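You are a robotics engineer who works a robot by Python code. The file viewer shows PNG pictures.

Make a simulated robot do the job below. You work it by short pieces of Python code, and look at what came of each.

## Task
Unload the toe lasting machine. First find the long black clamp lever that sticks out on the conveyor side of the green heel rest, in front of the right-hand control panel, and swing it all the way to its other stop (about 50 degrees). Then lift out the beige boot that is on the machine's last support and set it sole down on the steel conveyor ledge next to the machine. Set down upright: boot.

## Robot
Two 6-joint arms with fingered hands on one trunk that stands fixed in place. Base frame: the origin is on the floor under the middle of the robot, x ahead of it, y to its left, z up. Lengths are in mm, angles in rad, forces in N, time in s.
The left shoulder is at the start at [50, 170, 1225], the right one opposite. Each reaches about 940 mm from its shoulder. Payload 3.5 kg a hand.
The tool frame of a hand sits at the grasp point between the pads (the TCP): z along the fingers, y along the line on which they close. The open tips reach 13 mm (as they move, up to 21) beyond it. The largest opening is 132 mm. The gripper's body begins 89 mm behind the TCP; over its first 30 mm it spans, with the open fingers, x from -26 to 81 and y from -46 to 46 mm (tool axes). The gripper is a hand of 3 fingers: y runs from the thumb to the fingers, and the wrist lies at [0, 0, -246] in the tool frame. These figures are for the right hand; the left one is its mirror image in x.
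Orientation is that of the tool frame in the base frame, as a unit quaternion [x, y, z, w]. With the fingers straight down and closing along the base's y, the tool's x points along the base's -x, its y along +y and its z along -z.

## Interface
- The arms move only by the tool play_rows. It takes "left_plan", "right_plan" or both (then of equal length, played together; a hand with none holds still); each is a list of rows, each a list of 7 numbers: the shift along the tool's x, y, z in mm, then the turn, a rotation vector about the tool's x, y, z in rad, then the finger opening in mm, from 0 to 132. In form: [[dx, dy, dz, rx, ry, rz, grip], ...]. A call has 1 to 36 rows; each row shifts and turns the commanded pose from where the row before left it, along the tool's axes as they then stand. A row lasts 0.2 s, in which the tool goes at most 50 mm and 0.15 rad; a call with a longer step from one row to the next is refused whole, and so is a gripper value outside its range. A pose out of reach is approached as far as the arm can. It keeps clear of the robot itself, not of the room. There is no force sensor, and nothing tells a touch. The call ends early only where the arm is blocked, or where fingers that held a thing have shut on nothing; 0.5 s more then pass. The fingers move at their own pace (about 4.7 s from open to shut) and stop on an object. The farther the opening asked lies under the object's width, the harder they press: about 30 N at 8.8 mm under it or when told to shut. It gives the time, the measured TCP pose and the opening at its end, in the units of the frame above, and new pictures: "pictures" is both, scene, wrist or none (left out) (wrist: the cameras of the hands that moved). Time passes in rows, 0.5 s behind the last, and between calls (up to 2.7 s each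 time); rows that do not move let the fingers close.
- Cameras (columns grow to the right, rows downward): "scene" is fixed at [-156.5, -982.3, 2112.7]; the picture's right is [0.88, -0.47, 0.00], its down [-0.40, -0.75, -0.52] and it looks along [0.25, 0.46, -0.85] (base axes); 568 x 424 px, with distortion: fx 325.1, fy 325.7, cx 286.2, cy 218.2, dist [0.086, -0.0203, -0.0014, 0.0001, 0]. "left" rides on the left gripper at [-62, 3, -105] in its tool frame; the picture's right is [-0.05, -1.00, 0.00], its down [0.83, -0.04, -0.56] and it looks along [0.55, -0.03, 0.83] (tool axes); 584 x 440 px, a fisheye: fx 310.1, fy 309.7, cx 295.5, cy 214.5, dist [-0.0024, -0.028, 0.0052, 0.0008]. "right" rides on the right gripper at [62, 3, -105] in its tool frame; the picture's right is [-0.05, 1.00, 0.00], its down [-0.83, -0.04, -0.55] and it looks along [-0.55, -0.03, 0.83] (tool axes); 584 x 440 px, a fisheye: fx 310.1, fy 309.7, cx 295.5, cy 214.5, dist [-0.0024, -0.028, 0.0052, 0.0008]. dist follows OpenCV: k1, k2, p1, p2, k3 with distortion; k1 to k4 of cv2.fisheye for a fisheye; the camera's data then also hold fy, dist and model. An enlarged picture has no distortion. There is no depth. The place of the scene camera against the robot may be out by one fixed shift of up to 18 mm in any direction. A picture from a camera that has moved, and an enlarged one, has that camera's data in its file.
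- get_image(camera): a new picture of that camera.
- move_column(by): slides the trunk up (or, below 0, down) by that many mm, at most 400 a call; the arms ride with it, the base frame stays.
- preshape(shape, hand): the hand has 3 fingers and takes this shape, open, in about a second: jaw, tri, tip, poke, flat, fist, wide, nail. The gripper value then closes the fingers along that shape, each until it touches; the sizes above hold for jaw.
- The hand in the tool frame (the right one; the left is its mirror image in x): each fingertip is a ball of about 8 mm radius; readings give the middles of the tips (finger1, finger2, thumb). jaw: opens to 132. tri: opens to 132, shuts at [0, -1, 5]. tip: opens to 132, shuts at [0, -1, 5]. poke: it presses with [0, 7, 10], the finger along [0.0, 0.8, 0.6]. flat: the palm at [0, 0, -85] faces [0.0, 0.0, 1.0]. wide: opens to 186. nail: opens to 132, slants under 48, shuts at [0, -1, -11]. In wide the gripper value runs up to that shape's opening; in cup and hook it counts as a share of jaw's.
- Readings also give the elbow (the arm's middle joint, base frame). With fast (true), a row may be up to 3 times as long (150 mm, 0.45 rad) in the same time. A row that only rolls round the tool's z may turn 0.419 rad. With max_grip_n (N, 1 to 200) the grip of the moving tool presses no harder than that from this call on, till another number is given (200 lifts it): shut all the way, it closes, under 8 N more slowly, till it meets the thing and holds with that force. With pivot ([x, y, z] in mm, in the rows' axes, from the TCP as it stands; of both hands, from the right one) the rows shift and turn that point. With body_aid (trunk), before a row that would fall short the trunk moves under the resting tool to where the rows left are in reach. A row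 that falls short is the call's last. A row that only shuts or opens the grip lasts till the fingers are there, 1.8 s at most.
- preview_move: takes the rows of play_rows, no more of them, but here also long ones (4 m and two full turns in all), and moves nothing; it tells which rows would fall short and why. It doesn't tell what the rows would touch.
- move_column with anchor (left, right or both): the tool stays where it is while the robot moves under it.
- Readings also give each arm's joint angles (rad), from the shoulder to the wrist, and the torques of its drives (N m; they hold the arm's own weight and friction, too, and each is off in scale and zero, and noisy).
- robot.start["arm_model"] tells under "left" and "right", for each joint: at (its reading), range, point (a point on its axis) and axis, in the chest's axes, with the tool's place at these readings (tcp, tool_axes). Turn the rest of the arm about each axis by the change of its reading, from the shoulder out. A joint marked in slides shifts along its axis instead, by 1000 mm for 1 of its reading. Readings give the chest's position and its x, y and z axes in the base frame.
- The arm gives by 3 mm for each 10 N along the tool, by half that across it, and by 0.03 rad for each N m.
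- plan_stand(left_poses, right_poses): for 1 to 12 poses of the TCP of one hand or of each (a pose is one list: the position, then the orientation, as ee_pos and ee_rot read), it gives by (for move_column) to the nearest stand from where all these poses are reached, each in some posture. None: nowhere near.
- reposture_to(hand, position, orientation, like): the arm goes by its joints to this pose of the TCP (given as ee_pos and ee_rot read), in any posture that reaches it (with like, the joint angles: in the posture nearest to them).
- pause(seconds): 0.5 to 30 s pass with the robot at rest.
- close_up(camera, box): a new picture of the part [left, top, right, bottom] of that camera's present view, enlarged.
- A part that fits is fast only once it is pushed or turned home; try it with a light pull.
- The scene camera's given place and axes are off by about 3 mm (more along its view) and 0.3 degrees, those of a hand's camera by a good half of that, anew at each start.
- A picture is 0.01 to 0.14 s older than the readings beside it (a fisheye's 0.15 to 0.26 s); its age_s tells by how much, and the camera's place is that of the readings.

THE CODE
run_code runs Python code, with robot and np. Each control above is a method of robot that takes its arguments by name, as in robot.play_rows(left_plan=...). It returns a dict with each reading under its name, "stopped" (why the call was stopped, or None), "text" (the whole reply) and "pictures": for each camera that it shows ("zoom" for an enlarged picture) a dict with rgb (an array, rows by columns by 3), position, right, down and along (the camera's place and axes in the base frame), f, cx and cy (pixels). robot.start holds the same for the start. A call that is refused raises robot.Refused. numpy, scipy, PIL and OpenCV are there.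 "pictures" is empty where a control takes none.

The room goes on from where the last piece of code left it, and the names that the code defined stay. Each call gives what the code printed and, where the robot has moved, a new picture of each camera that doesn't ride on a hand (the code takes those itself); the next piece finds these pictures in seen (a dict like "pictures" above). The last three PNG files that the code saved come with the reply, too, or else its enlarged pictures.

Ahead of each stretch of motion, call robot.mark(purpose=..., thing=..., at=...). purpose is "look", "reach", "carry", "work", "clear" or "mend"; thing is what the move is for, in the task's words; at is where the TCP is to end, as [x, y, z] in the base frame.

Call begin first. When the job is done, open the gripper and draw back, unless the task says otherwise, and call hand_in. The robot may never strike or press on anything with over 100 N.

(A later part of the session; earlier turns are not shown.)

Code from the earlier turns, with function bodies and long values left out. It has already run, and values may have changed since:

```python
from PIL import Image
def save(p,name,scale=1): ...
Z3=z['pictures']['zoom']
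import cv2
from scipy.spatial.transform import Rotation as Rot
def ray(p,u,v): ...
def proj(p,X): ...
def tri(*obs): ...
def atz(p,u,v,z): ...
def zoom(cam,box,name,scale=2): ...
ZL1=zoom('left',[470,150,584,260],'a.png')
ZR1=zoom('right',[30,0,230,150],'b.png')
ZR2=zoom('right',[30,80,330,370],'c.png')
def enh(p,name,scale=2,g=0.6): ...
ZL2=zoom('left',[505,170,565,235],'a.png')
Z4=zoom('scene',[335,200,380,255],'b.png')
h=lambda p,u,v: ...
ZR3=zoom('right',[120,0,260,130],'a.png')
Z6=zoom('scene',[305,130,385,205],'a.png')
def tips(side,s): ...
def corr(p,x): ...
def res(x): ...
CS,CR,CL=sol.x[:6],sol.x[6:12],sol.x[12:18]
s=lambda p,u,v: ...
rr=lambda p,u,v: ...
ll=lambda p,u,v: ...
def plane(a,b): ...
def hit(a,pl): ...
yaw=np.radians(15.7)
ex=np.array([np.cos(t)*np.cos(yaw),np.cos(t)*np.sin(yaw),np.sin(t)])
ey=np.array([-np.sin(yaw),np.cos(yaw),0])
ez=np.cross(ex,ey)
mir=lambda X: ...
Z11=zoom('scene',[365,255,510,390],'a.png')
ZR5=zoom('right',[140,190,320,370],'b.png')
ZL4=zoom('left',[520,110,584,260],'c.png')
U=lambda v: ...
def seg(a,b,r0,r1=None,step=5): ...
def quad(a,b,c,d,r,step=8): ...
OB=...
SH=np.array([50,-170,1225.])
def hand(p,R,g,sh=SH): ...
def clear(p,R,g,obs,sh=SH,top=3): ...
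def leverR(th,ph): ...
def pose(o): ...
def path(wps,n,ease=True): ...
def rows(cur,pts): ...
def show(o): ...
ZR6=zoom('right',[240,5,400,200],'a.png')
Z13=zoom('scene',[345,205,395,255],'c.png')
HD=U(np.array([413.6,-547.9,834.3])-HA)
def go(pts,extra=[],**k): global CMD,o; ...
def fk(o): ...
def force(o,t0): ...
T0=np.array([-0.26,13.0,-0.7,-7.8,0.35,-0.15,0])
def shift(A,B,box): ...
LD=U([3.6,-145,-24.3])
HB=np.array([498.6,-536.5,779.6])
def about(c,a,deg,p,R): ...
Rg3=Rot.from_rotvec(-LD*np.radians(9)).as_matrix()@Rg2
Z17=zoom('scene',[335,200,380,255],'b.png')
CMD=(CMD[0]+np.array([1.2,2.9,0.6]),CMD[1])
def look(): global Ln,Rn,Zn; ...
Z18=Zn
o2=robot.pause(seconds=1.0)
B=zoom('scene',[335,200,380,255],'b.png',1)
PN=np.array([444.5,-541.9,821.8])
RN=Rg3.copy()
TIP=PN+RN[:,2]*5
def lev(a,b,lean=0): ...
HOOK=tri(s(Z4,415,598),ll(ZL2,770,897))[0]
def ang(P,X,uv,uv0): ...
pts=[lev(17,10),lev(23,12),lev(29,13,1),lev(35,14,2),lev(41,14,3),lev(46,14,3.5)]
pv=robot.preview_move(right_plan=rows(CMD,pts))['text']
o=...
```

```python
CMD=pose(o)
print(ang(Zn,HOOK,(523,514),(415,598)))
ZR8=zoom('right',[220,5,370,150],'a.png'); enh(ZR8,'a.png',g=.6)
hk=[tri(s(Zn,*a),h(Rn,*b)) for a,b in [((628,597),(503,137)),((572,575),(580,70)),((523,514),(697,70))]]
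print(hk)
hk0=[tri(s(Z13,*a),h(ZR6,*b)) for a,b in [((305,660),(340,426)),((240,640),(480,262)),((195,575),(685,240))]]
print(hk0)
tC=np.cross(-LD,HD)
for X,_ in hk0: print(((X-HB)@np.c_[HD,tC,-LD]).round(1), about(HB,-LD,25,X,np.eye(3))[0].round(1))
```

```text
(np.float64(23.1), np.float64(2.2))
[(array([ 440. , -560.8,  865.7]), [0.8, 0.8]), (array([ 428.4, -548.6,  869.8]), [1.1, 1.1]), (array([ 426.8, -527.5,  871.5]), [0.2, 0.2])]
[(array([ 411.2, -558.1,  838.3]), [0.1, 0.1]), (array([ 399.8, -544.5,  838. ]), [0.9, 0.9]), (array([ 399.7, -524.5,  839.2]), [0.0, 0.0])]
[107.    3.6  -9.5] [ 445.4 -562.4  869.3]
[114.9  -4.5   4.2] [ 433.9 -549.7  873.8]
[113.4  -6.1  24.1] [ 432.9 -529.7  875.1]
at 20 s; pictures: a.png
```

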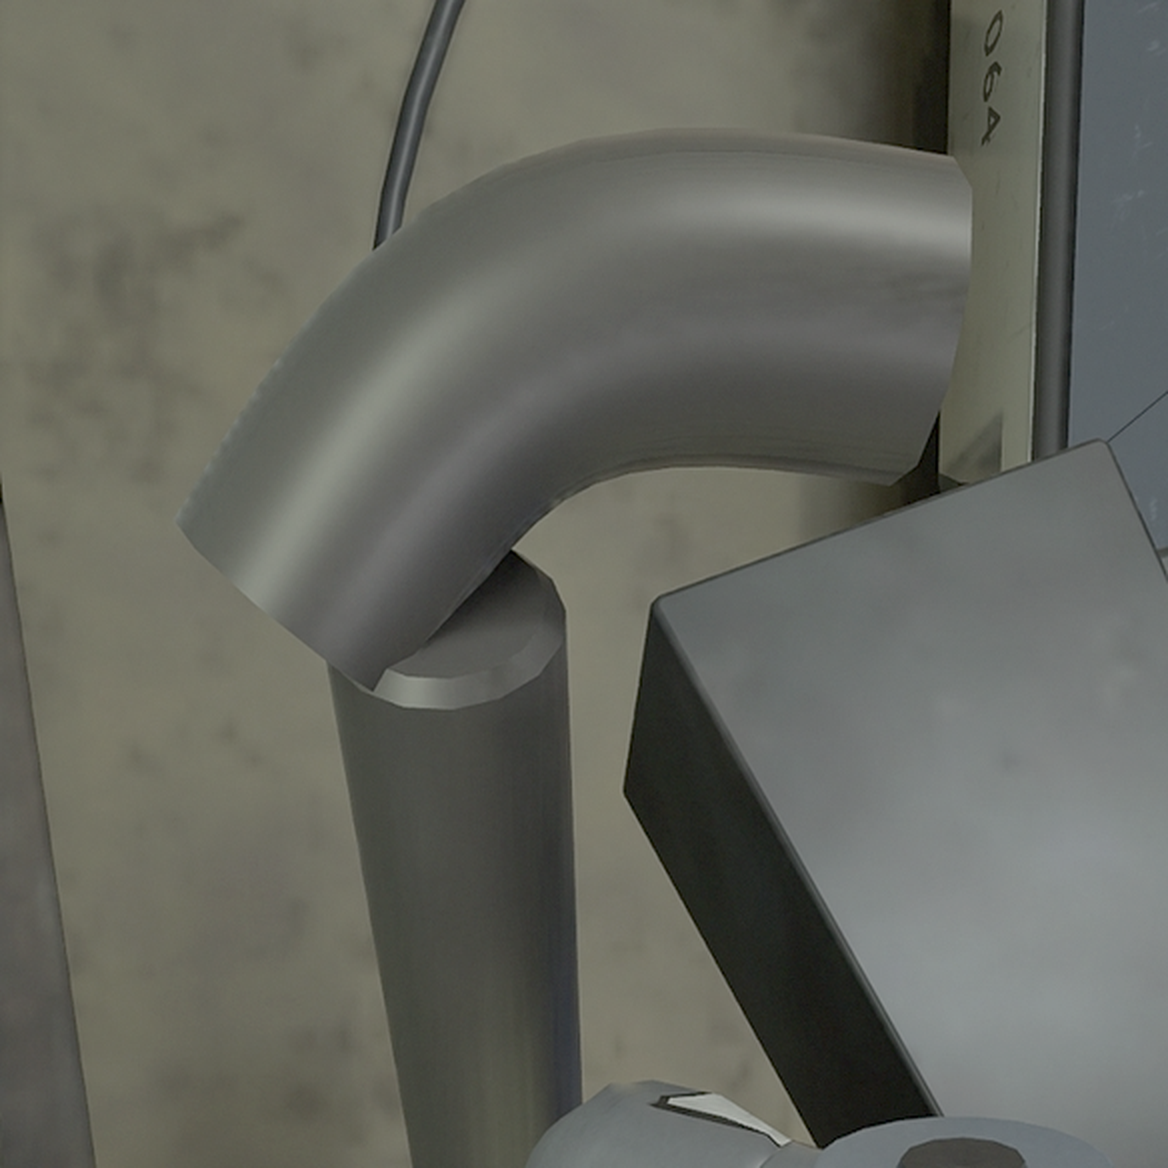

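```python
def levfr(a):
    Q=Rot.from_rotvec(-LD*np.radians(a)).as_matrix(); hd=U(HD-(HD@LD)*LD); return Q@np.c_[hd,np.cross(-LD,hd),-LD]
def handR(b):
    F=levfr(b); return np.c_[-F[:,1],F[:,2],-F[:,0]]
print(np.linalg.det(handR(0)))
def push(a,b):
    c=HB+levfr(a)@np.array([114.5,-5,10]); R=handR(b); return (c-R@np.array([-29,10,-6]),R,0)
def levob(a):
    F=levfr(a); P=lambda *v:HB+F@np.array(v)
    return np.vstack([seg(P(0,0,0),P(101,0,0),7.5),seg(P(107,3.6,-9.5),P(114.9,-4.5,4.2),7.5),seg(P(114.9,-4.5,4.2),P(113.4,-6.1,24.1),7.5)])
O4=dict(OB,lever=levob(22.5))
pts=path([(CMD[0],CMD[1],0),([481,-547,890],handR(70),0),([440,-553,913],handR(55),0),([393,-553,886],handR(40),0),push(17,32)],11)
pts+=[push(a,32+(a-17)*.4) for a in (21,26,31,36,41,45,48)]
for p,R,g in pts: print(p.round(),round(np.linalg.norm(p-246*R[:,2]-SH)),clear(p,R,g,O4,top=2))
rw=rows(CMD,pts); print(max(np.linalg.norm(r[3:6]) for r in rw))
pv=robot.preview_move(right_plan=rw)['text']; print(pv)
```

```text
1.0000000000000002
[ 487. -543.  857.] 685 [(12.0, 'fing', 'lever'), (53.2, 'fing', 'ctrl')]
[ 486. -544.  871.] 671 [(18.1, 'fing', 'lever'), (61.0, 'fing', 'ctrl')]
[ 481. -547.  890.] 648 [(24.1, 'fing', 'lever'), (56.9, 'cam', 'green')]
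[ 467. -550.  905.] 616 [(24.1, 'fing', 'lever'), (46.3, 'fing', 'green')]
[ 445. -553.  913.] 582 [(22.3, 'fing', 'lever'), (42.6, 'fing', 'green')]
[ 420. -554.  910.] 549 [(20.1, 'fing', 'lever'), (40.0, 'fing', 'green')]
[ 400. -554.  897.] 523 [(14.7, 'fing', 'lever'), (40.2, 'fing', 'green')]
[ 392. -553.  879.] 512 [(10.3, 'fing', 'lever'), (47.7, 'fing', 'green')]
[ 393. -551.  863.] 510 [(8.4, 'fing', 'lever'), (56.0, 'fing', 'green')]
[ 396. -550.  851.] 510 [(9.1, 'fing', 'lever'), (62.9, 'fing', 'green')]
[ 398. -550.  845.] 511 [(9.5, 'fing', 'lever'), (63.3, 'fing', 'ledge')]
[ 403. -551.  851.] 515 [(2.1, 'fing', 'lever'), (59.3, 'palm', 'green')]
[ 411. -552.  858.] 521 [(-7.3, 'fing', 'lever'), (52.1, 'palm', 'green')]
[ 419. -553.  864.] 528 [(-13.9, 'fing', 'lever'), (46.7, 'palm', 'green')]
[ 427. -553.  869.] 536 [(-5.9, 'fing', 'lever'), (43.4, 'palm', 'green')]
[ 436. -554.  873.] 545 [(-12.4, 'fing', 'lever'), (42.6, 'palm', 'green')]
[ 443. -554.  876.] 553 [(-12.8, 'fing', 'lever'), (43.7, 'palm', 'green')]
[ 449. -554.  878.] 559 [(-7.9, 'fing', 'lever'), (45.3, 'palm', 'green')]
0.12296934144892457
every row is in reach
right fingertips at the last pose, as now bent (base frame): [[437.0, -550.0, 871.0], [461.0, -550.0, 877.0], [449.0, -563.0, 873.0]]
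at 20 s; pictures: scene
```

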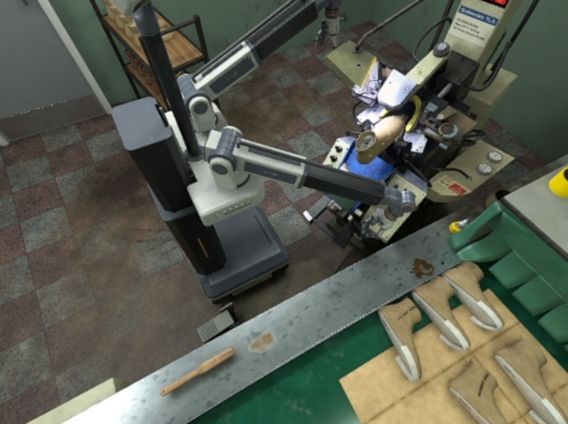

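```python
pts=path([(CMD[0],CMD[1],0),([481,-547,890],handR(70),0),([438,-553,913],handR(55),0),([388,-553,886],handR(40),0),push(16,32)],11)
pts+=[push(a,32+(a-16)*.4) for a in (20,24,29,34,39,44,48)]
robot.mark(purpose='mend',thing='long black clamp lever',at=pts[-1][0].round().tolist())
o=go(pts); print(force(o,T0)); look()
```

```text
stopped None t 23.8
right_ee_pos [447.0, -554.3, 880.2]
right_ee_rot [-0.003, 0.991, 0.083, 0.105]
right_opening 0.0
right_fingertips [[11.9, 2.0, 4.1], [-12.5, 1.3, 2.7], [-0.7, -6.6, 2.0]]
right_joint angles [0.895, 1.367, 0.0, 0.15, 0.278, -1.382, -2.525]
right_joint torques [-2.8, 11.46, -0.19, -2.93, 1.72, 0.34, 0.14]
chest position [-2.2, 10.5, 1226.2]
err [-1.8 -0.   1.8] [-0.001  0.002 -0.001]
[ 6.3  1.7 -4.2]
at 24 s; pictures: scene, a.png, b.png, c.png
```

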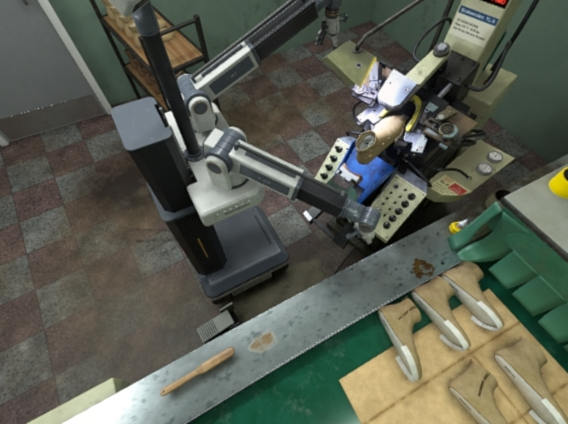

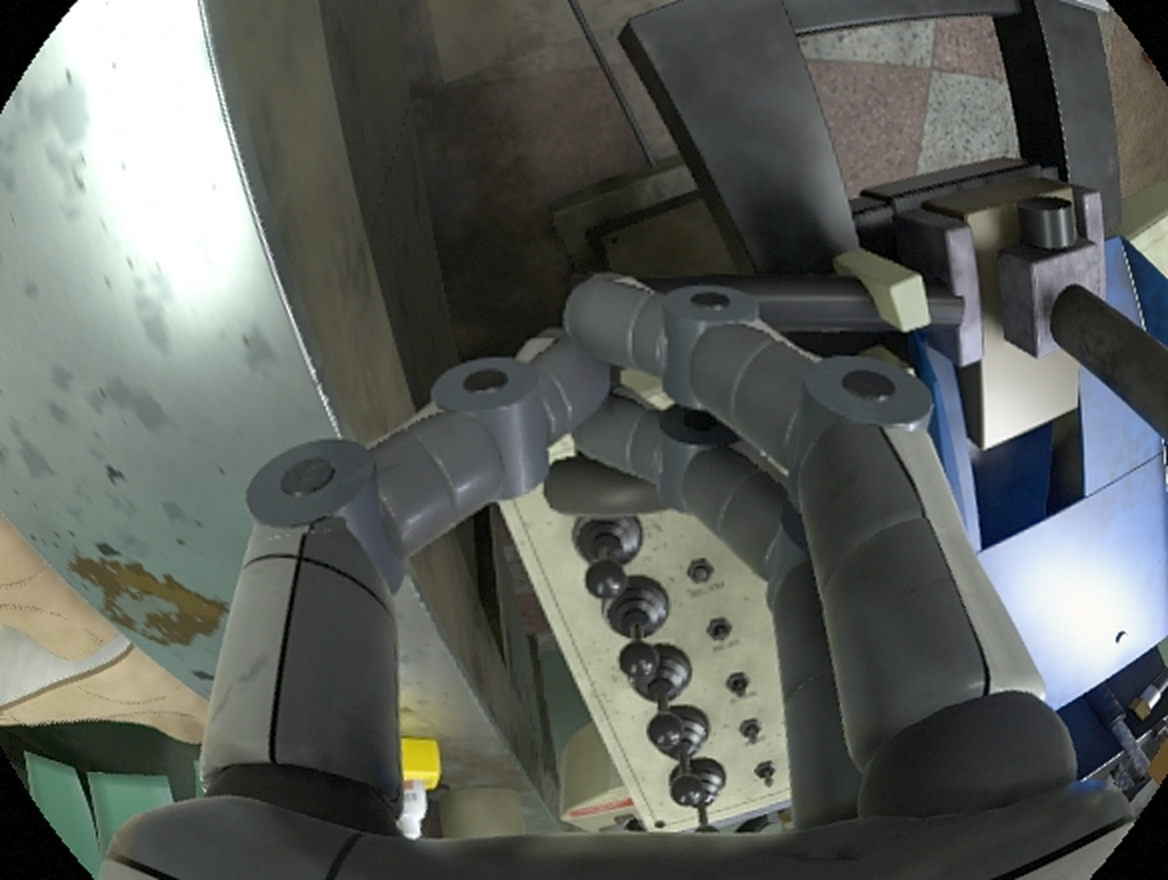

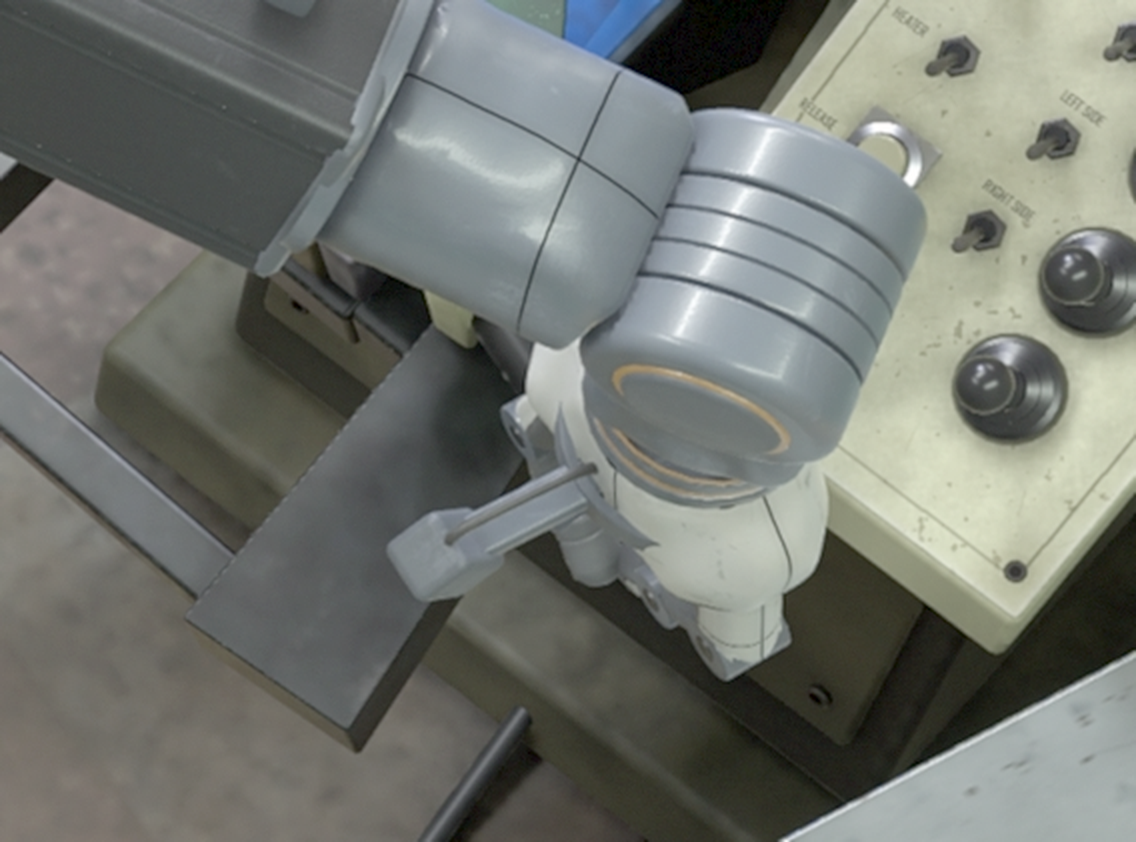

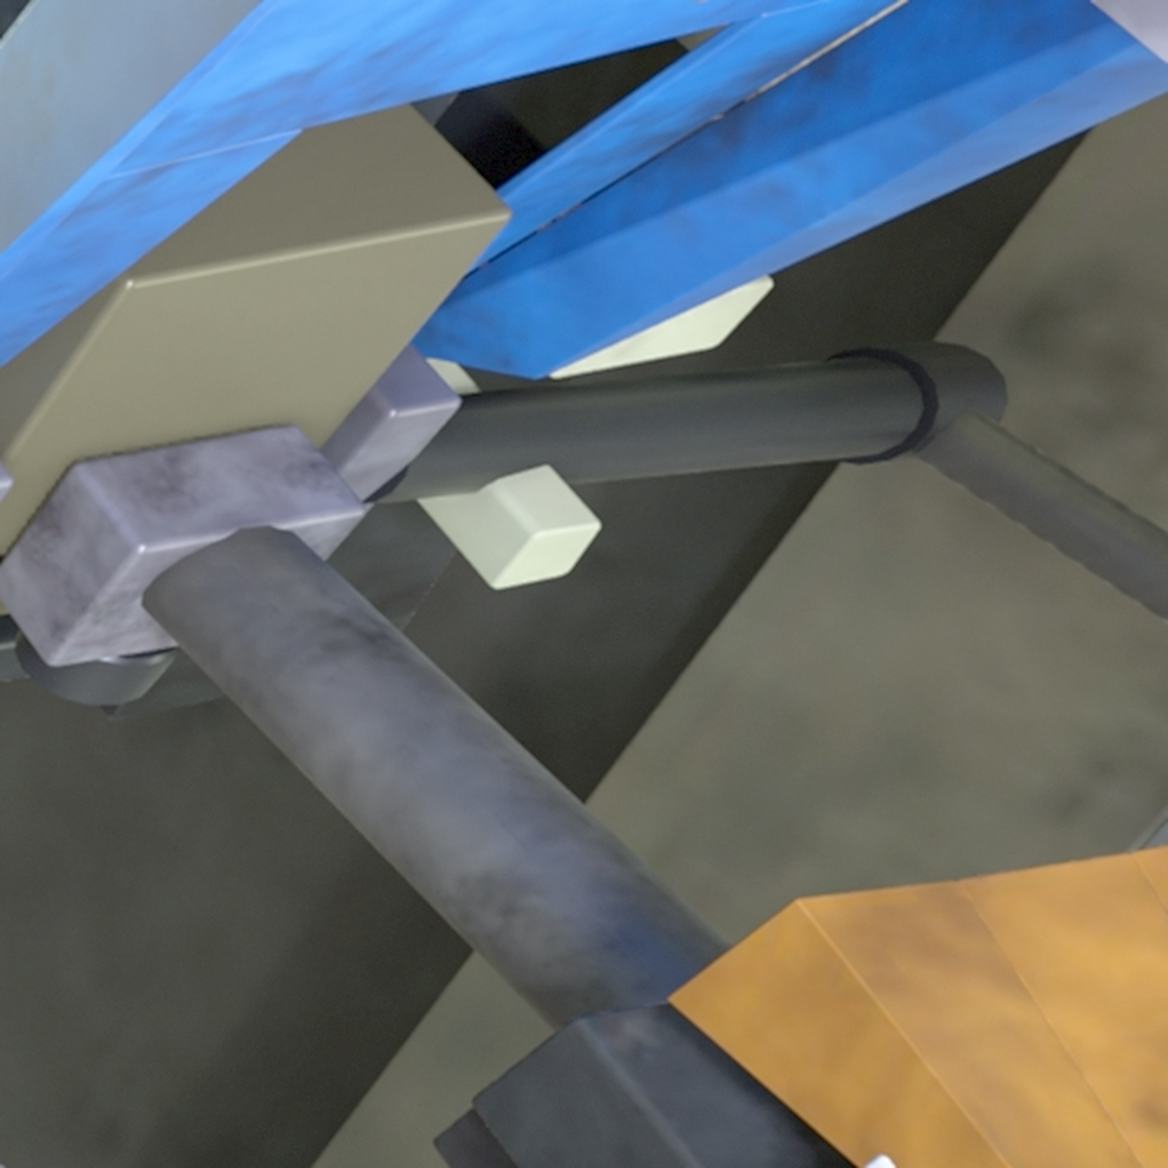

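```python
def angL(P,uv):
    sh=shift(ZL2,P,(100,150,620,660))[0]*2
    best=[]
    for a in np.arange(0,70,.1):
        q=proj(corr(ZL2,CL),[HB+levfr(a)[:,0]*k for k in (10,100)])*2+.5+sh; d=U(q[1]-q[0]); w=np.array(uv)-q[0]
        best.append((abs(d[0]*w[1]-d[1]*w[0]),round(a,1)))
    return min(best)[1]
print('angle',angL(Ln,(1160,571))); La=Ln
pts=[push(a,32+(a-16)*.4) for a in (51,53.5,55.5)]
robot.mark(purpose='work',thing='long black clamp lever',at=pts[-1][0].round().tolist())
o=go(pts); print(force(o,T0)); look()
```

```text
angle 47.5
stopped None t 24.9
right_ee_pos [452.8, -555.2, 882.2]
right_ee_rot [-0.008, 0.993, 0.083, 0.08]
right_opening 0.0
right_fingertips [[11.9, 2.0, 4.1], [-12.5, 1.3, 2.7], [-0.7, -6.6, 2.0]]
right_joint angles [0.867, 1.381, 0.0, 0.162, 0.234, -1.421, -2.494]
right_joint torques [-8.31, 15.88, -0.37, 9.34, 5.16, 2.81, 0.24]
chest position [-5.0, 10.7, 1225.0]
err [-10.3  -0.7   0.3] [-0.002 -0.     0.005]
[22.6  1.4 -2.8]
at 25 s; pictures: scene, a.png, b.png, c.png
```

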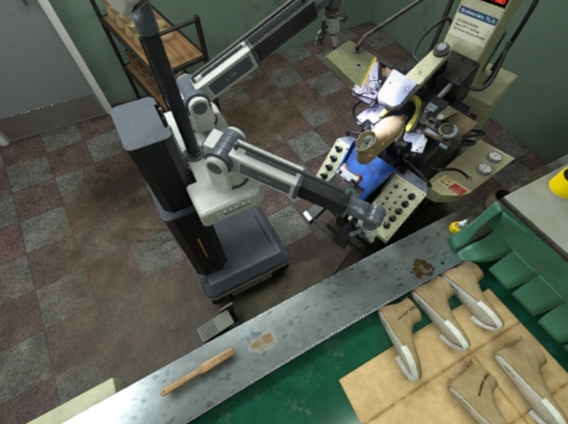

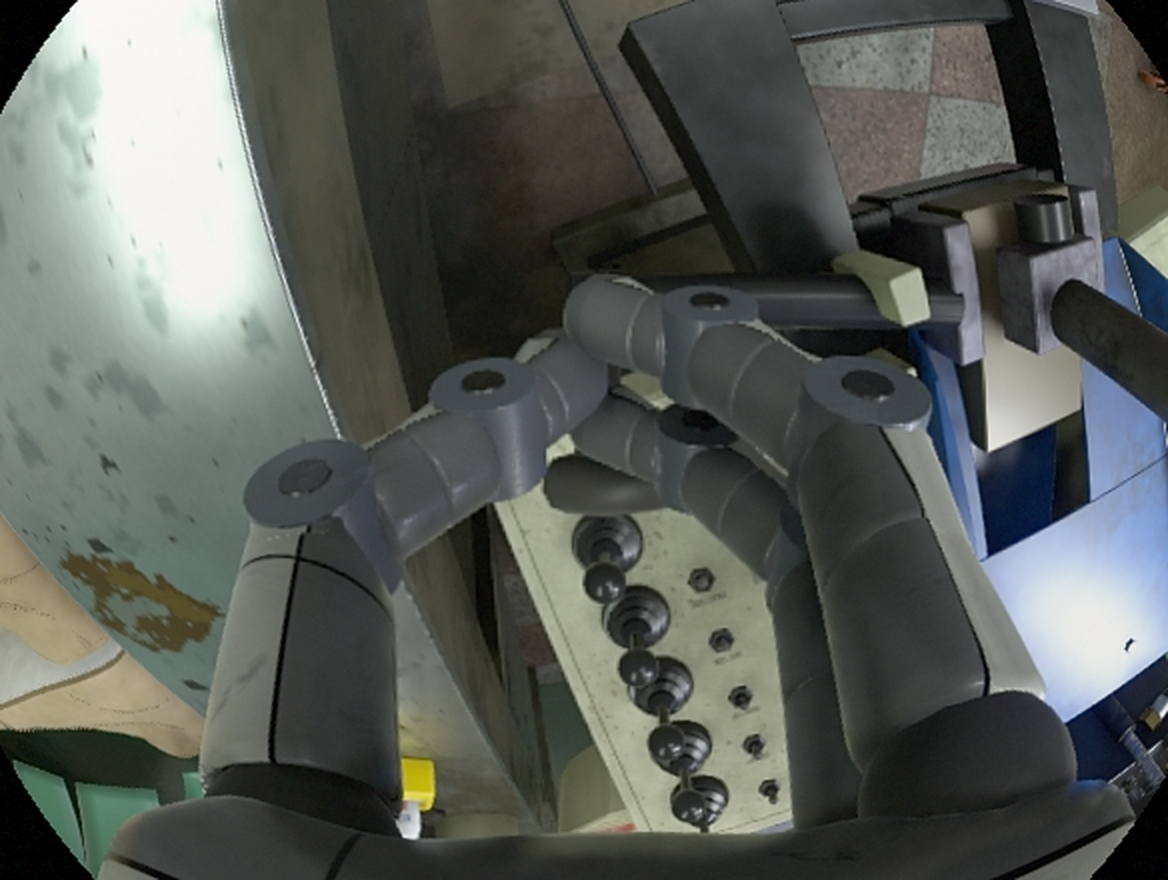

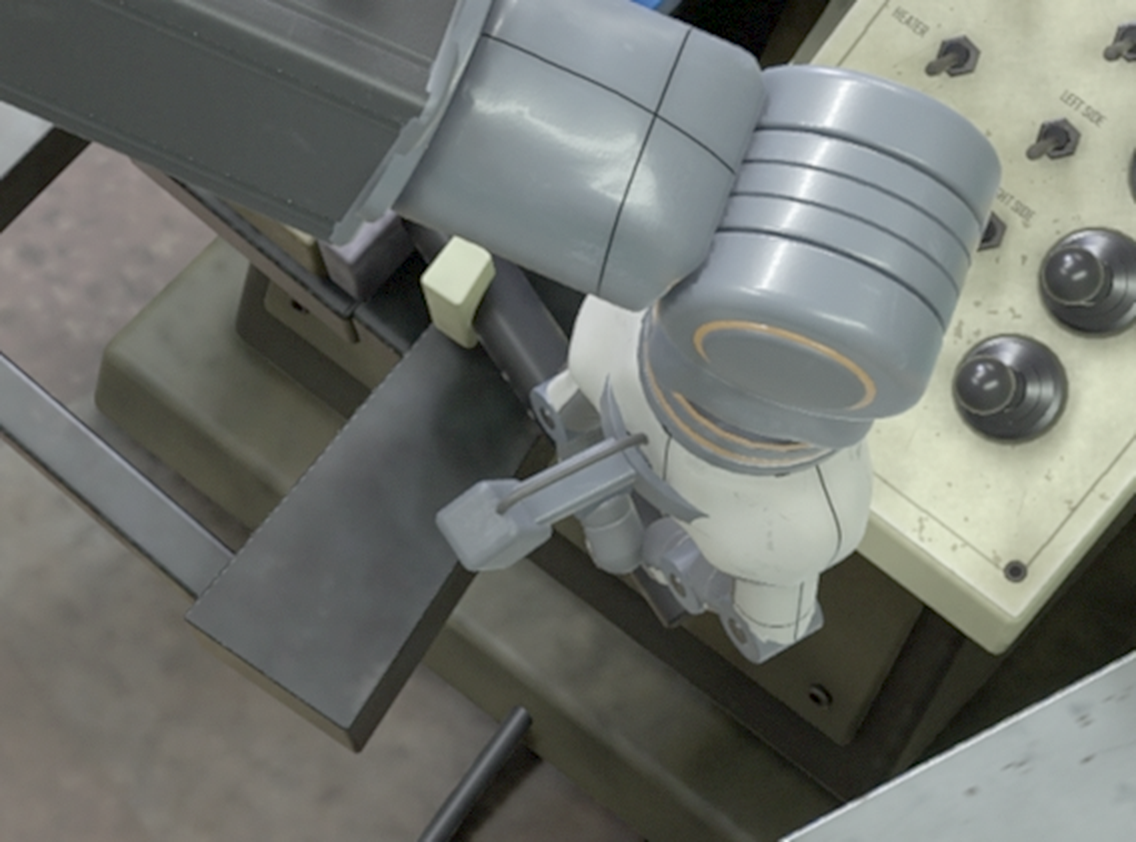

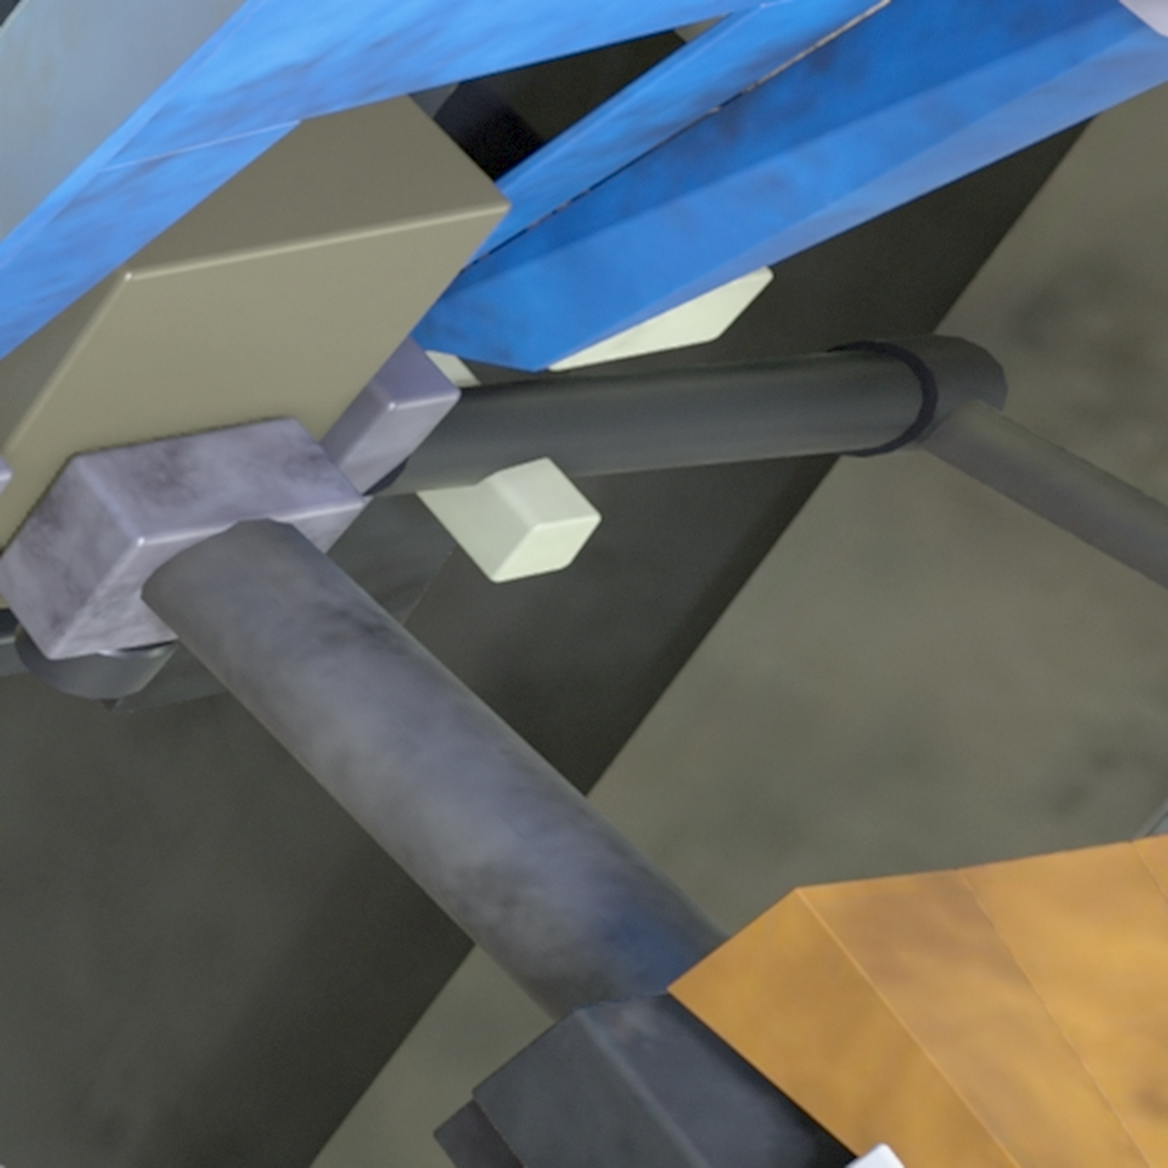

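```python
print('angle',angL(Ln,(1160,540)))
pl=plane(ll(ZL4,683,717),ll(ZL4,900,530)); d=U(np.cross(pl[1],ey)); print('support tilt',np.degrees(np.arcsin(d[2])))
TH=np.array([580.7,-306.5,1138.8]); E=np.c_[ex,ey,ez]
B_=lambda X:((np.array(X)-TH)@E).round(1)
def T(n,*ob):
    X,e=tri(*ob); print(n,X,e,B_(X)); return X
T('zip bottom',ll(ZL4,1010,797),rr(ZR2,818,415))
T('zip top',s(Z3,298,422),rr(ZR2,600,352))
T('tab',s(Z3,259,566),rr(ZR2,352,128));T('tab',s(Z3,283,586),rr(ZR2,293,156))
T('toe',s(Z3,765,235),rr(ZR2,915,872))
T('pad plate',s(Z3,648,128),rr(ZR2,880,940));T('pad plate',s(Z3,518,68),rr(ZR2,1058,897))
T('pad plate low',s(Z3,643,168),rr(ZR5,607,942));T('pad plate low',s(Z3,507,97),rr(ZR5,992,840))
T('orange L top',s(Z6,560,366),rr(ZR3,430,547))
T('orange L low',rr(ZR3,643,690),ll(ZL1,678,741))
T('grey L',s(Z6,537,395),rr(ZR3,393,443))
T('grey R',s(Z6,726,533),rr(ZR1,750,949))
T('yellow R tip',s(Z3,800,375),rr(ZR5,345,765))
T('yellow L tip',s(Z3,512,222),rr(ZR5,995,565))
T('plateR corner',s(Z3,775,487),rr(ZR5,258,585))
T('plateL corner',s(Z3,452,303),rr(ZR5,958,355))
T('washer R',s(Z3,917,383),rr(ZR5,300,868))
T('pincer L',s(Z3,421,303),rr(ZR5,1025,315))
T('margin L',s(Z3,459,323),rr(ZR5,866,305))
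```

```text
angle 51.6
support tilt -17.675541424375176
zip bottom [ 610.3 -260.  1088.1] [0.1, 0.1] [ 21.3  36.8 -61.7]
zip top [ 557.8 -275.  1163.4] [0.2, 0.2] [-4.3 36.5 27.7]
tab [ 513.3 -317.7 1148.1] [0.3, 0.3] [-60.6   7.5  32. ]
tab [ 516.4 -331.1 1149.4] [1.2, 1.2] [-60.8  -6.3  33.4]
toe [ 809.9 -253.1 1130.6] [1.2, 1.2] [218.1 -10.6 -88.1]
pad plate [ 736.8 -238.9 1201.1] [0.6, 0.6] [179.7  22.8   0.9]
pad plate [ 718.5 -182.9 1197.9] [0.9, 0.9] [176.3  81.7  -1.3]
pad plate low [ 738.1 -242.  1184.9] [0.4, 0.4] [174.6  19.5 -14.5]
pad plate low [ 717.8 -182.3 1183.2] [0.4, 0.4] [170.8  82.5 -14.9]
orange L top [ 496.4 -293.6 1055.1] [0.3, 0.3] [-101.6   35.2  -52.1]
orange L low [ 518.1 -289.2 1002.7] [0.1, 0.1] [ -98.8   33.6 -108.9]
grey L [ 484.4 -297.3 1049. ] [0.1, 0.1] [-115.5   34.9  -53.5]
grey R [ 508.9 -385.3 1049.6] [0.4, 0.4] [-115.5  -56.4  -52.9]
yellow R tip [ 780.4 -316.2 1120.8] [0.8, 0.8] [172.  -63.4 -81.8]
yellow L tip [ 739.7 -184.2 1112.1] [0.2, 0.2] [165.8  74.7 -88.8]
plateR corner [ 761.3 -339.8 1089.8] [1.3, 1.3] [ 138.2  -80.9 -102.4]
plateL corner [ 712.2 -190.  1084.5] [0.3, 0.3] [ 130.    76.6 -105.1]
washer R [ 822.  -339.2 1116.4] [0.3, 0.3] [202.3 -96.8 -97.5]
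pincer L [ 708.7 -177.  1076.3] [0.6, 0.6] [ 127.3   90.  -112.9]
margin L [ 699.6 -206.1 1089.1] [3.6, 3.6] [116.1  64.5 -95.1]
at 25 s; pictures: none, as the robot has not moved
```

```python
t=np.radians(18); bx=np.array([np.cos(t)*np.cos(yaw),np.cos(t)*np.sin(yaw),np.sin(t)]); by=ey; bz=np.cross(bx,by); E=np.c_[bx,by,bz]
rimS=[(415,373),(452,388),(475,417),(476,460),(458,500),(428,529),(388,553),(345,570),(302,571),(279,553),(270,520),(279,476),(303,433),(337,401),(376,381)]
print([tuple(B_(hit(s(Z3,*uv),(TH+bz*29,bz)))[:2].tolist()) for uv in rimS])
far=np.array([(372,182),(332,222),(318,300),(336,400),(375,478),(443,541),(490,574)],float); near=np.array([(372,182),(430,195),(500,250),(560,330),(600,400)],float)
def dense(P): return np.vstack([np.linspace(P[i],P[i+1],30) for i in range(len(P)-1)])
for i,uv in enumerate(rimS):
    C=dense(far if i<9 else near); r_=[tri(s(Z3,*uv),rr(ZR2,*c)) for c in C]; k=np.argmin([x[1][0] for x in r_]); print(uv,B_(r_[k][0]),r_[k][1][0])
# side view of the boot, rectified on its mid plane, from three cameras
def rect(P,C,org,u,v,ur,vr,sc=3):
    a=np.arange(ur[0],ur[1],1/sc); b=np.arange(vr[1],vr[0],-1/sc); A,Bq=np.meshgrid(a,b)
    X=org+A[...,None]*u+Bq[...,None]*v; q=proj(corr(P,C),X.reshape(-1,3)).reshape(*A.shape,2).astype('float32')
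    im=cv2.remap(np.asarray(P['rgb']).astype('uint8'),q[...,0],q[...,1],cv2.INTER_CUBIC)
    for x in range(int(np.ceil(ur[0]/20))*20,ur[1],20):
        c=int((x-ur[0])*sc); im[::4,c]=(255,0,0); cv2.putText(im,str(x),(c,12),0,.4,(255,255,0))
    for y in range(int(np.ceil(vr[0]/20))*20+20,vr[1],20):
        c=int((vr[1]-y)*sc); im[c,::4]=(255,0,0); cv2.putText(im,str(y),(0,c),0,.4,(255,255,0))
    return im
Image.fromarray(rect(Z11,CS,np.array([0,0,830.]),np.array([1.,0,0]),np.array([0,1.,0]),(280,660),(-1140,-800))).save('a.png')
ZL5=zoom('left',[545,130,584,260],'b.png')
Image.fromarray(rect(ZL5,CL,TH,bx,bz,(-120,240),(-140,60))).save('c.png')
```

```text
[(35.3, 15.0), (38.3, 0.1), (33.6, -14.6), (19.8, -26.5), (3.1, -32.0), (-12.6, -31.2), (-28.9, -26.2), (-43.6, -18.5), (-53.3, -6.3), (-52.6, 5.4), (-44.0, 17.0), (-27.8, 26.6), (-8.6, 31.4), (9.2, 30.3), (24.3, 24.3)]
(415, 373) [22.4  4.7 54.8] 0.1
(452, 388) [32.5 -4.4 40.5] 0.0
(475, 417) [ 32.8 -15.1  30.7] 0.0
(476, 460) [ 20.5 -26.   27.9] 0.1
(458, 500) [  3. -32.  29.] 0.1
(428, 529) [-12.3 -31.2  28.8] 0.1
(388, 553) [-28.6 -25.9  28.1] 0.1
(345, 570) [-42.5 -17.6  26.7] 0.1
(302, 571) [-51.7  -4.9  25.4] 0.0
(279, 553) [-50.4   7.2  23.9] 0.0
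(270, 520) [-43.8  17.3  28.4] 0.0
(279, 476) [-27.8  26.6  28.8] 0.0
(303, 433) [-9.  31.2 29.4] 0.1
(337, 401) [ 6.7 31.  29.3] 2.5
(376, 381) [13.4 27.1 30.6] 10.3
at 25 s; pictures: a.png, b.png, c.png
```

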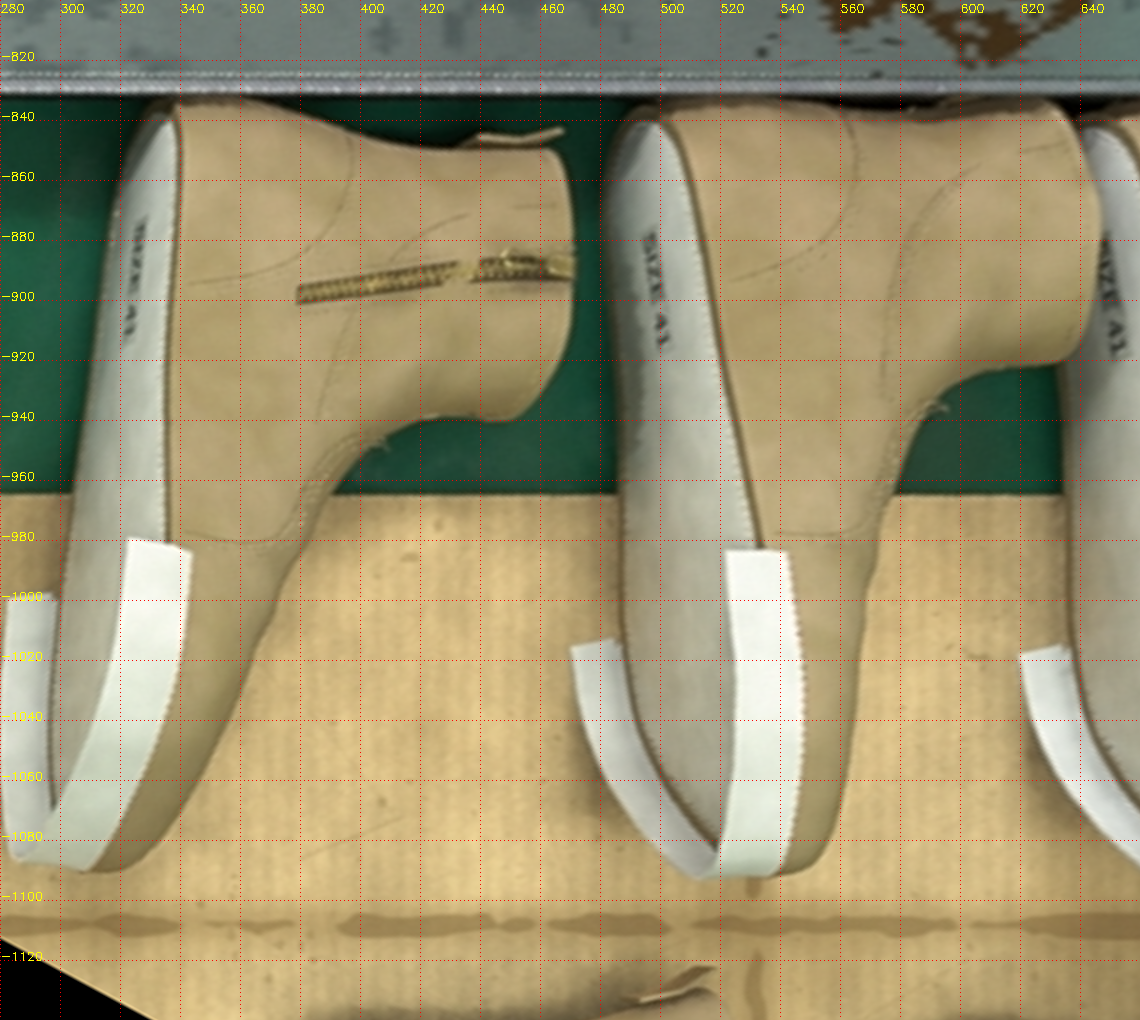

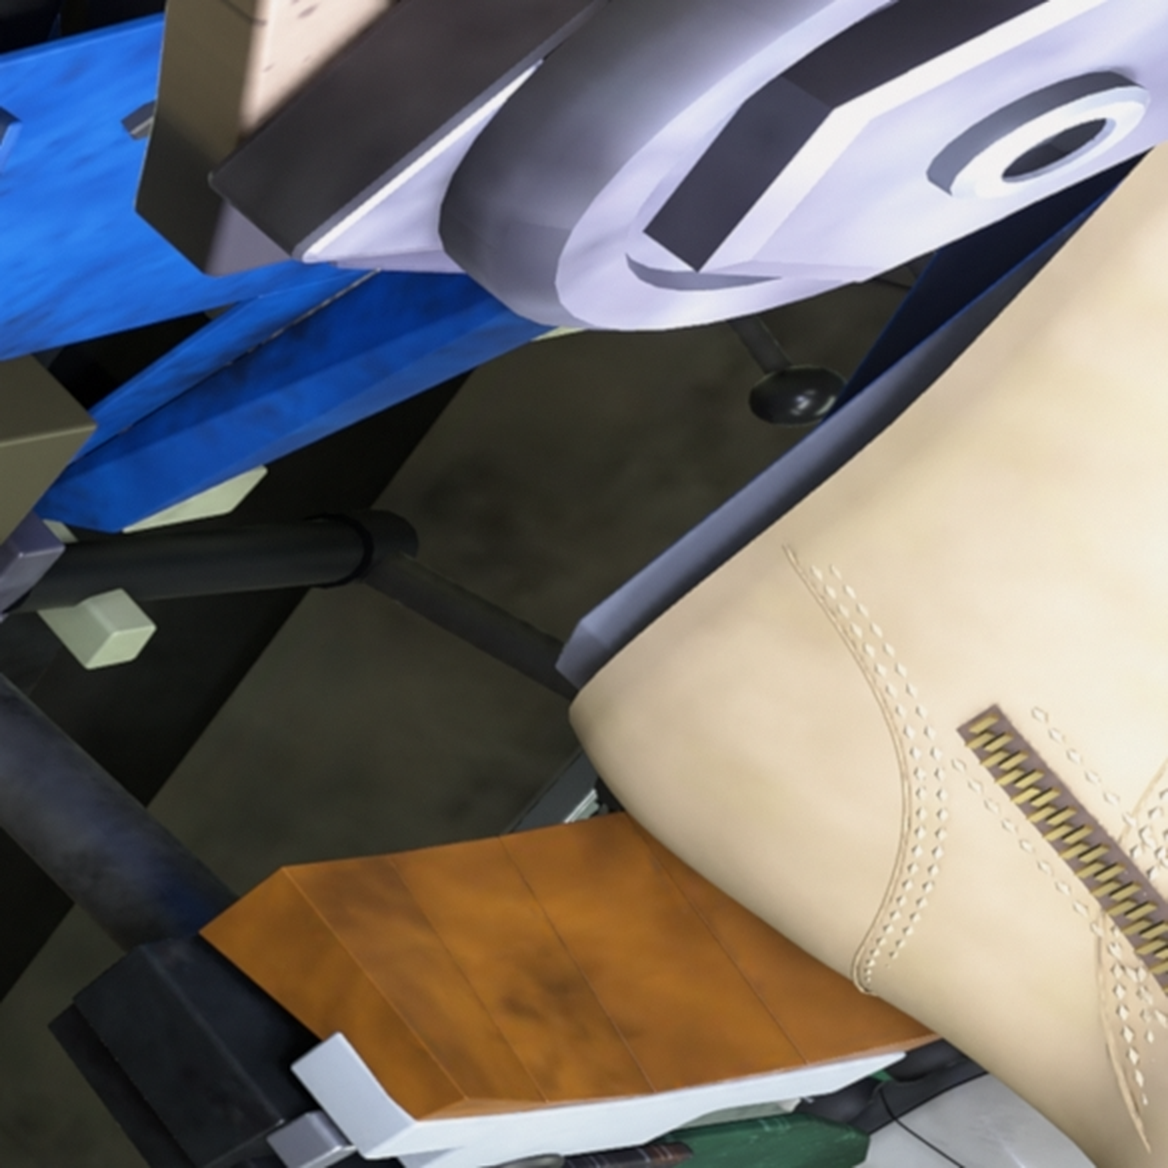

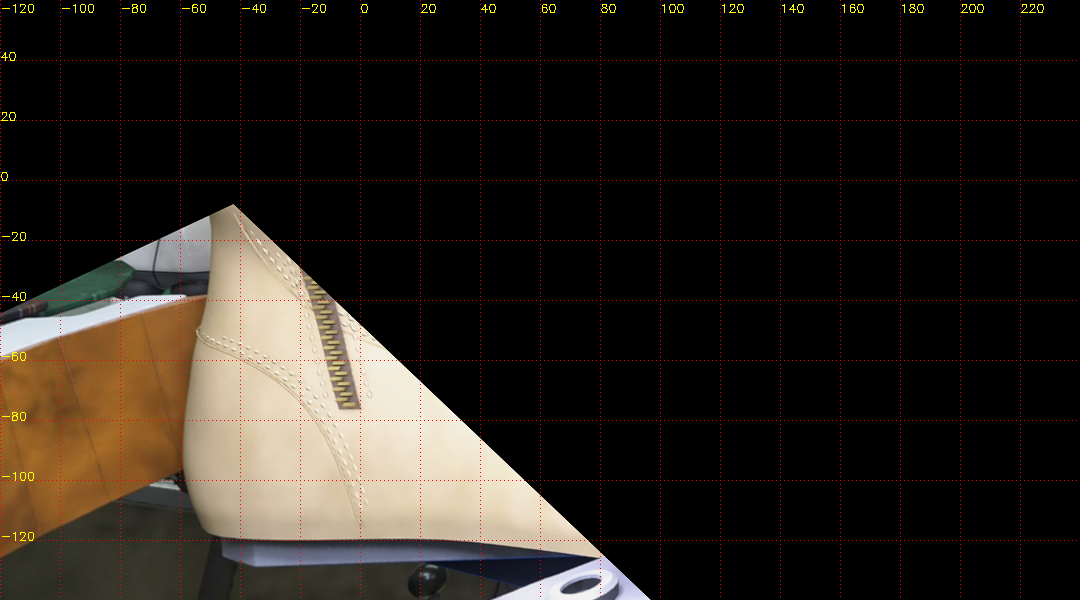

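```python
def hand(p,R,g,sh=SH):
    w=g/2+8; parts={}; f=[]; k=40+0.45*w+2; j=10+0.93*w
    for x,sg in[(0,-1),(13,1),(-13,1)]:
        f+= [seg([x,sg*33,-95],[x,sg*k,-50],14,13),seg([x,sg*k,-50],[x,sg*j,-20],12,11),seg([x,sg*j,-20],[x,sg*w,5],11,8)]
    parts['fing']=np.vstack(f)
    parts['palm']=np.vstack([seg([0,-18,-112],[0,18,-112],30),seg([0,0,-120],[0,0,-200],34),seg([0,0,-200],[0,0,-246],40,50)])
    parts['cam']=seg([64,-8,-107],[64,14,-107],19)
    for k in parts: parts[k][:,:3]=p+parts[k][:,:3]@R.T
    W=p-246*R[:,2]; d=U(W-sh)
    parts['arm']=np.vstack([seg(sh,sh+d*300,52,step=15),seg(sh+d*300,W,40,step=10)])
    return parts
Bw=lambda *v:TH+E@np.array(v,float)
boot=np.vstack([seg(Bw(x,0,20),Bw(x,0,-90),r) for x,r in[(-45,12),(29,12)]]+[seg(Bw(-7.5+38*np.cos(a),24*np.sin(a),20),Bw(-7.5+35*np.cos(a),24*np.sin(a),-90),10) for a in np.arange(0,6.28,.4)]+[seg(Bw(-59,0,30),Bw(-55,0,5),4),seg(Bw(30,0,-70),Bw(190,0,-90),40,28)])
O5=dict(OB,lever=levob(51.6),boot=boot)
a=np.radians(10); zt=-bz*np.cos(a)+bx*np.sin(a); yt=bx*np.cos(a)+bz*np.sin(a); RB=np.c_[np.cross(yt,zt),yt,zt]
PB=Bw(-6,0,-2)-5*zt; print(PB,RB)
preB=PB-48*zt-14*by
from scipy.spatial.transform import Slerp
def mix(A,B,k): return Slerp([0,1],Rot.from_matrix([A,B]))(k).as_matrix()
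R_=CMD[1]
pts=path([(CMD[0],R_,0),([438,-560,905],mix(R_,RB,.03),3),([442,-578,990],mix(R_,RB,.2),35),([478,-545,1110],mix(R_,RB,.5),70),([520,-440,1190],mix(R_,RB,.82),105),(preB,RB,122)],22)
pts=[(p,R,min(122,max(0,(i-1)*6.2))) for i,(p,R,g) in enumerate(pts)]
for p,R,g in pts: print(p.round(),round(g),round(np.linalg.norm(p-246*R[:,2]-SH)),clear(p,R,g,O5,top=2))
for k in (.25,.5,.75,1): print(clear(preB+(PB-preB)*k,RB,122,O5,top=2))
rw=rows(CMD,pts); print(max(np.linalg.norm(r[3:6]) for r in rw),max(np.linalg.norm(r[:3]) for r in rw))
pv=robot.preview_move(right_plan=rw)['text']; print(pv)
```

```text
[ 573.542 -308.512 1139.459] [[-0.271  0.85   0.452]
 [ 0.963  0.239  0.127]
 [ 0.     0.469 -0.883]]
[ 456. -556.  887.] 0 572 [(-2.1, 'fing', 'lever'), (48.2, 'fing', 'green')]
[ 444. -558.  898.] 0 564 [(10.1, 'fing', 'lever'), (43.2, 'fing', 'green')]
[ 433. -563.  916.] 6 557 [(27.5, 'fing', 'lever'), (36.7, 'fing', 'green')]
[ 430. -569.  942.] 12 558 [(34.4, 'fing', 'green'), (46.8, 'fing', 'lever')]
[ 436. -575.  969.] 19 563 [(44.2, 'fing', 'green'), (68.9, 'fing', 'lever')]
[ 444. -578.  997.] 25 569 [(59.1, 'fing', 'green'), (94.0, 'fing', 'lever')]
[ 452. -578. 1024.] 31 572 [(66.0, 'fing', 'green'), (108.4, 'fing', 'heel')]
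[ 459. -573. 1049.] 37 572 [(67.6, 'fing', 'green'), (109.9, 'fing', 'heel')]
[ 466. -565. 1073.] 43 570 [(75.7, 'fing', 'green'), (104.5, 'fing', 'heel')]
[ 473. -554. 1095.] 50 566 [(89.8, 'fing', 'green'), (102.3, 'fing', 'heel')]
[ 480. -540. 1117.] 56 560 [(104.2, 'fing', 'heel'), (107.6, 'fing', 'green')]
[ 488. -524. 1137.] 62 553 [(110.5, 'fing', 'heel'), (117.9, 'fing', 'green')]
[ 496. -505. 1155.] 68 546 [(120.4, 'fing', 'heel'), (121.2, 'fing', 'boot')]
[ 504. -485. 1171.] 74 537 [(102.9, 'fing', 'boot'), (125.3, 'fing', 'heel')]
[ 512. -463. 1183.] 81 527 [(86.0, 'fing', 'boot'), (118.3, 'fing', 'heel')]
[ 520. -439. 1190.] 87 517 [(70.4, 'fing', 'boot'), (110.8, 'fing', 'heel')]
[ 529. -414. 1193.] 93 506 [(55.7, 'fing', 'boot'), (102.9, 'fing', 'heel')]
[ 537. -388. 1192.] 99 494 [(42.4, 'fing', 'boot'), (96.1, 'fing', 'heel')]
[ 544. -364. 1189.] 105 484 [(32.3, 'fing', 'boot'), (91.8, 'fing', 'heel')]
[ 550. -346. 1185.] 112 477 [(26.3, 'fing', 'boot'), (88.1, 'fing', 'heel')]
[ 554. -334. 1183.] 118 473 [(19.9, 'fing', 'boot'), (84.9, 'fing', 'heel')]
[ 556. -328. 1182.] 122 471 [(15.4, 'fing', 'boot'), (83.0, 'fing', 'heel')]
[(12.6, 'fing', 'boot'), (74.4, 'fing', 'heel')]
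[(11.3, 'fing', 'boot'), (66.5, 'fing', 'heel')]
[(10.5, 'fing', 'boot'), (58.9, 'palm', 'boot')]
[(9.1, 'fing', 'boot'), (47.5, 'palm', 'boot')]
0.08410647360461236 29.190749342573618
every row is in reach
right fingertips at the last pose, as now bent (base frame): [[556.0, -316.0, 1180.0], [561.0, -340.0, 1180.0], [550.0, -330.0, 1177.0]]
at 25 s; pictures: scene
```

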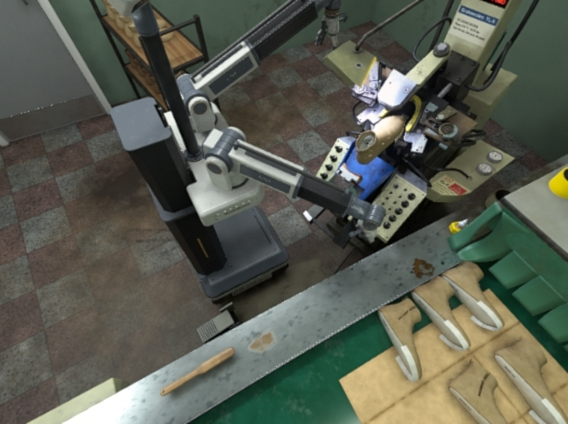

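```python
robot.mark(purpose='reach',thing='beige boot',at=PB.round().tolist())
o=go(pts,max_grip_n=200); opre=o
R6=o['pictures']['right']; enh(R6,'a.png',g=.9)
Z19=zoom('scene',[325,90,425,175],'b.png'); enh(Z19,'b.png',g=.8)
Z20=zoom('scene',[335,200,380,255],'c.png'); enh(Z20,'c.png')
p,R=pose(o)
print('thimble pred',proj(R6,TH)*2+.5,proj(corr(R6,CR),TH)*2+.5)
```

```text
stopped None t 29.8
right_ee_pos [555.2, -328.3, 1181.7]
right_ee_rot [0.586, 0.773, 0.193, 0.147]
right_opening 120.4
right_fingertips [[12.6, 69.1, 5.9], [-12.6, 67.8, 5.1], [0.4, -70.5, 3.5]]
right_joint angles [0.471, 1.932, 0.0, 0.058, 0.332, -1.566, -0.682]
right_joint torques [-0.06, 9.73, -0.26, 9.15, 0.59, 0.38, -0.03]
chest position [-4.6, 11.5, 1225.4]
err [-0.4 -0.2 -0.1] [-0.001 -0.002 -0.001]
thimble pred [[613.688 242.746]] [[609.943 235.61 ]]
at 30 s; pictures: scene, a.png, b.png, c.png
```

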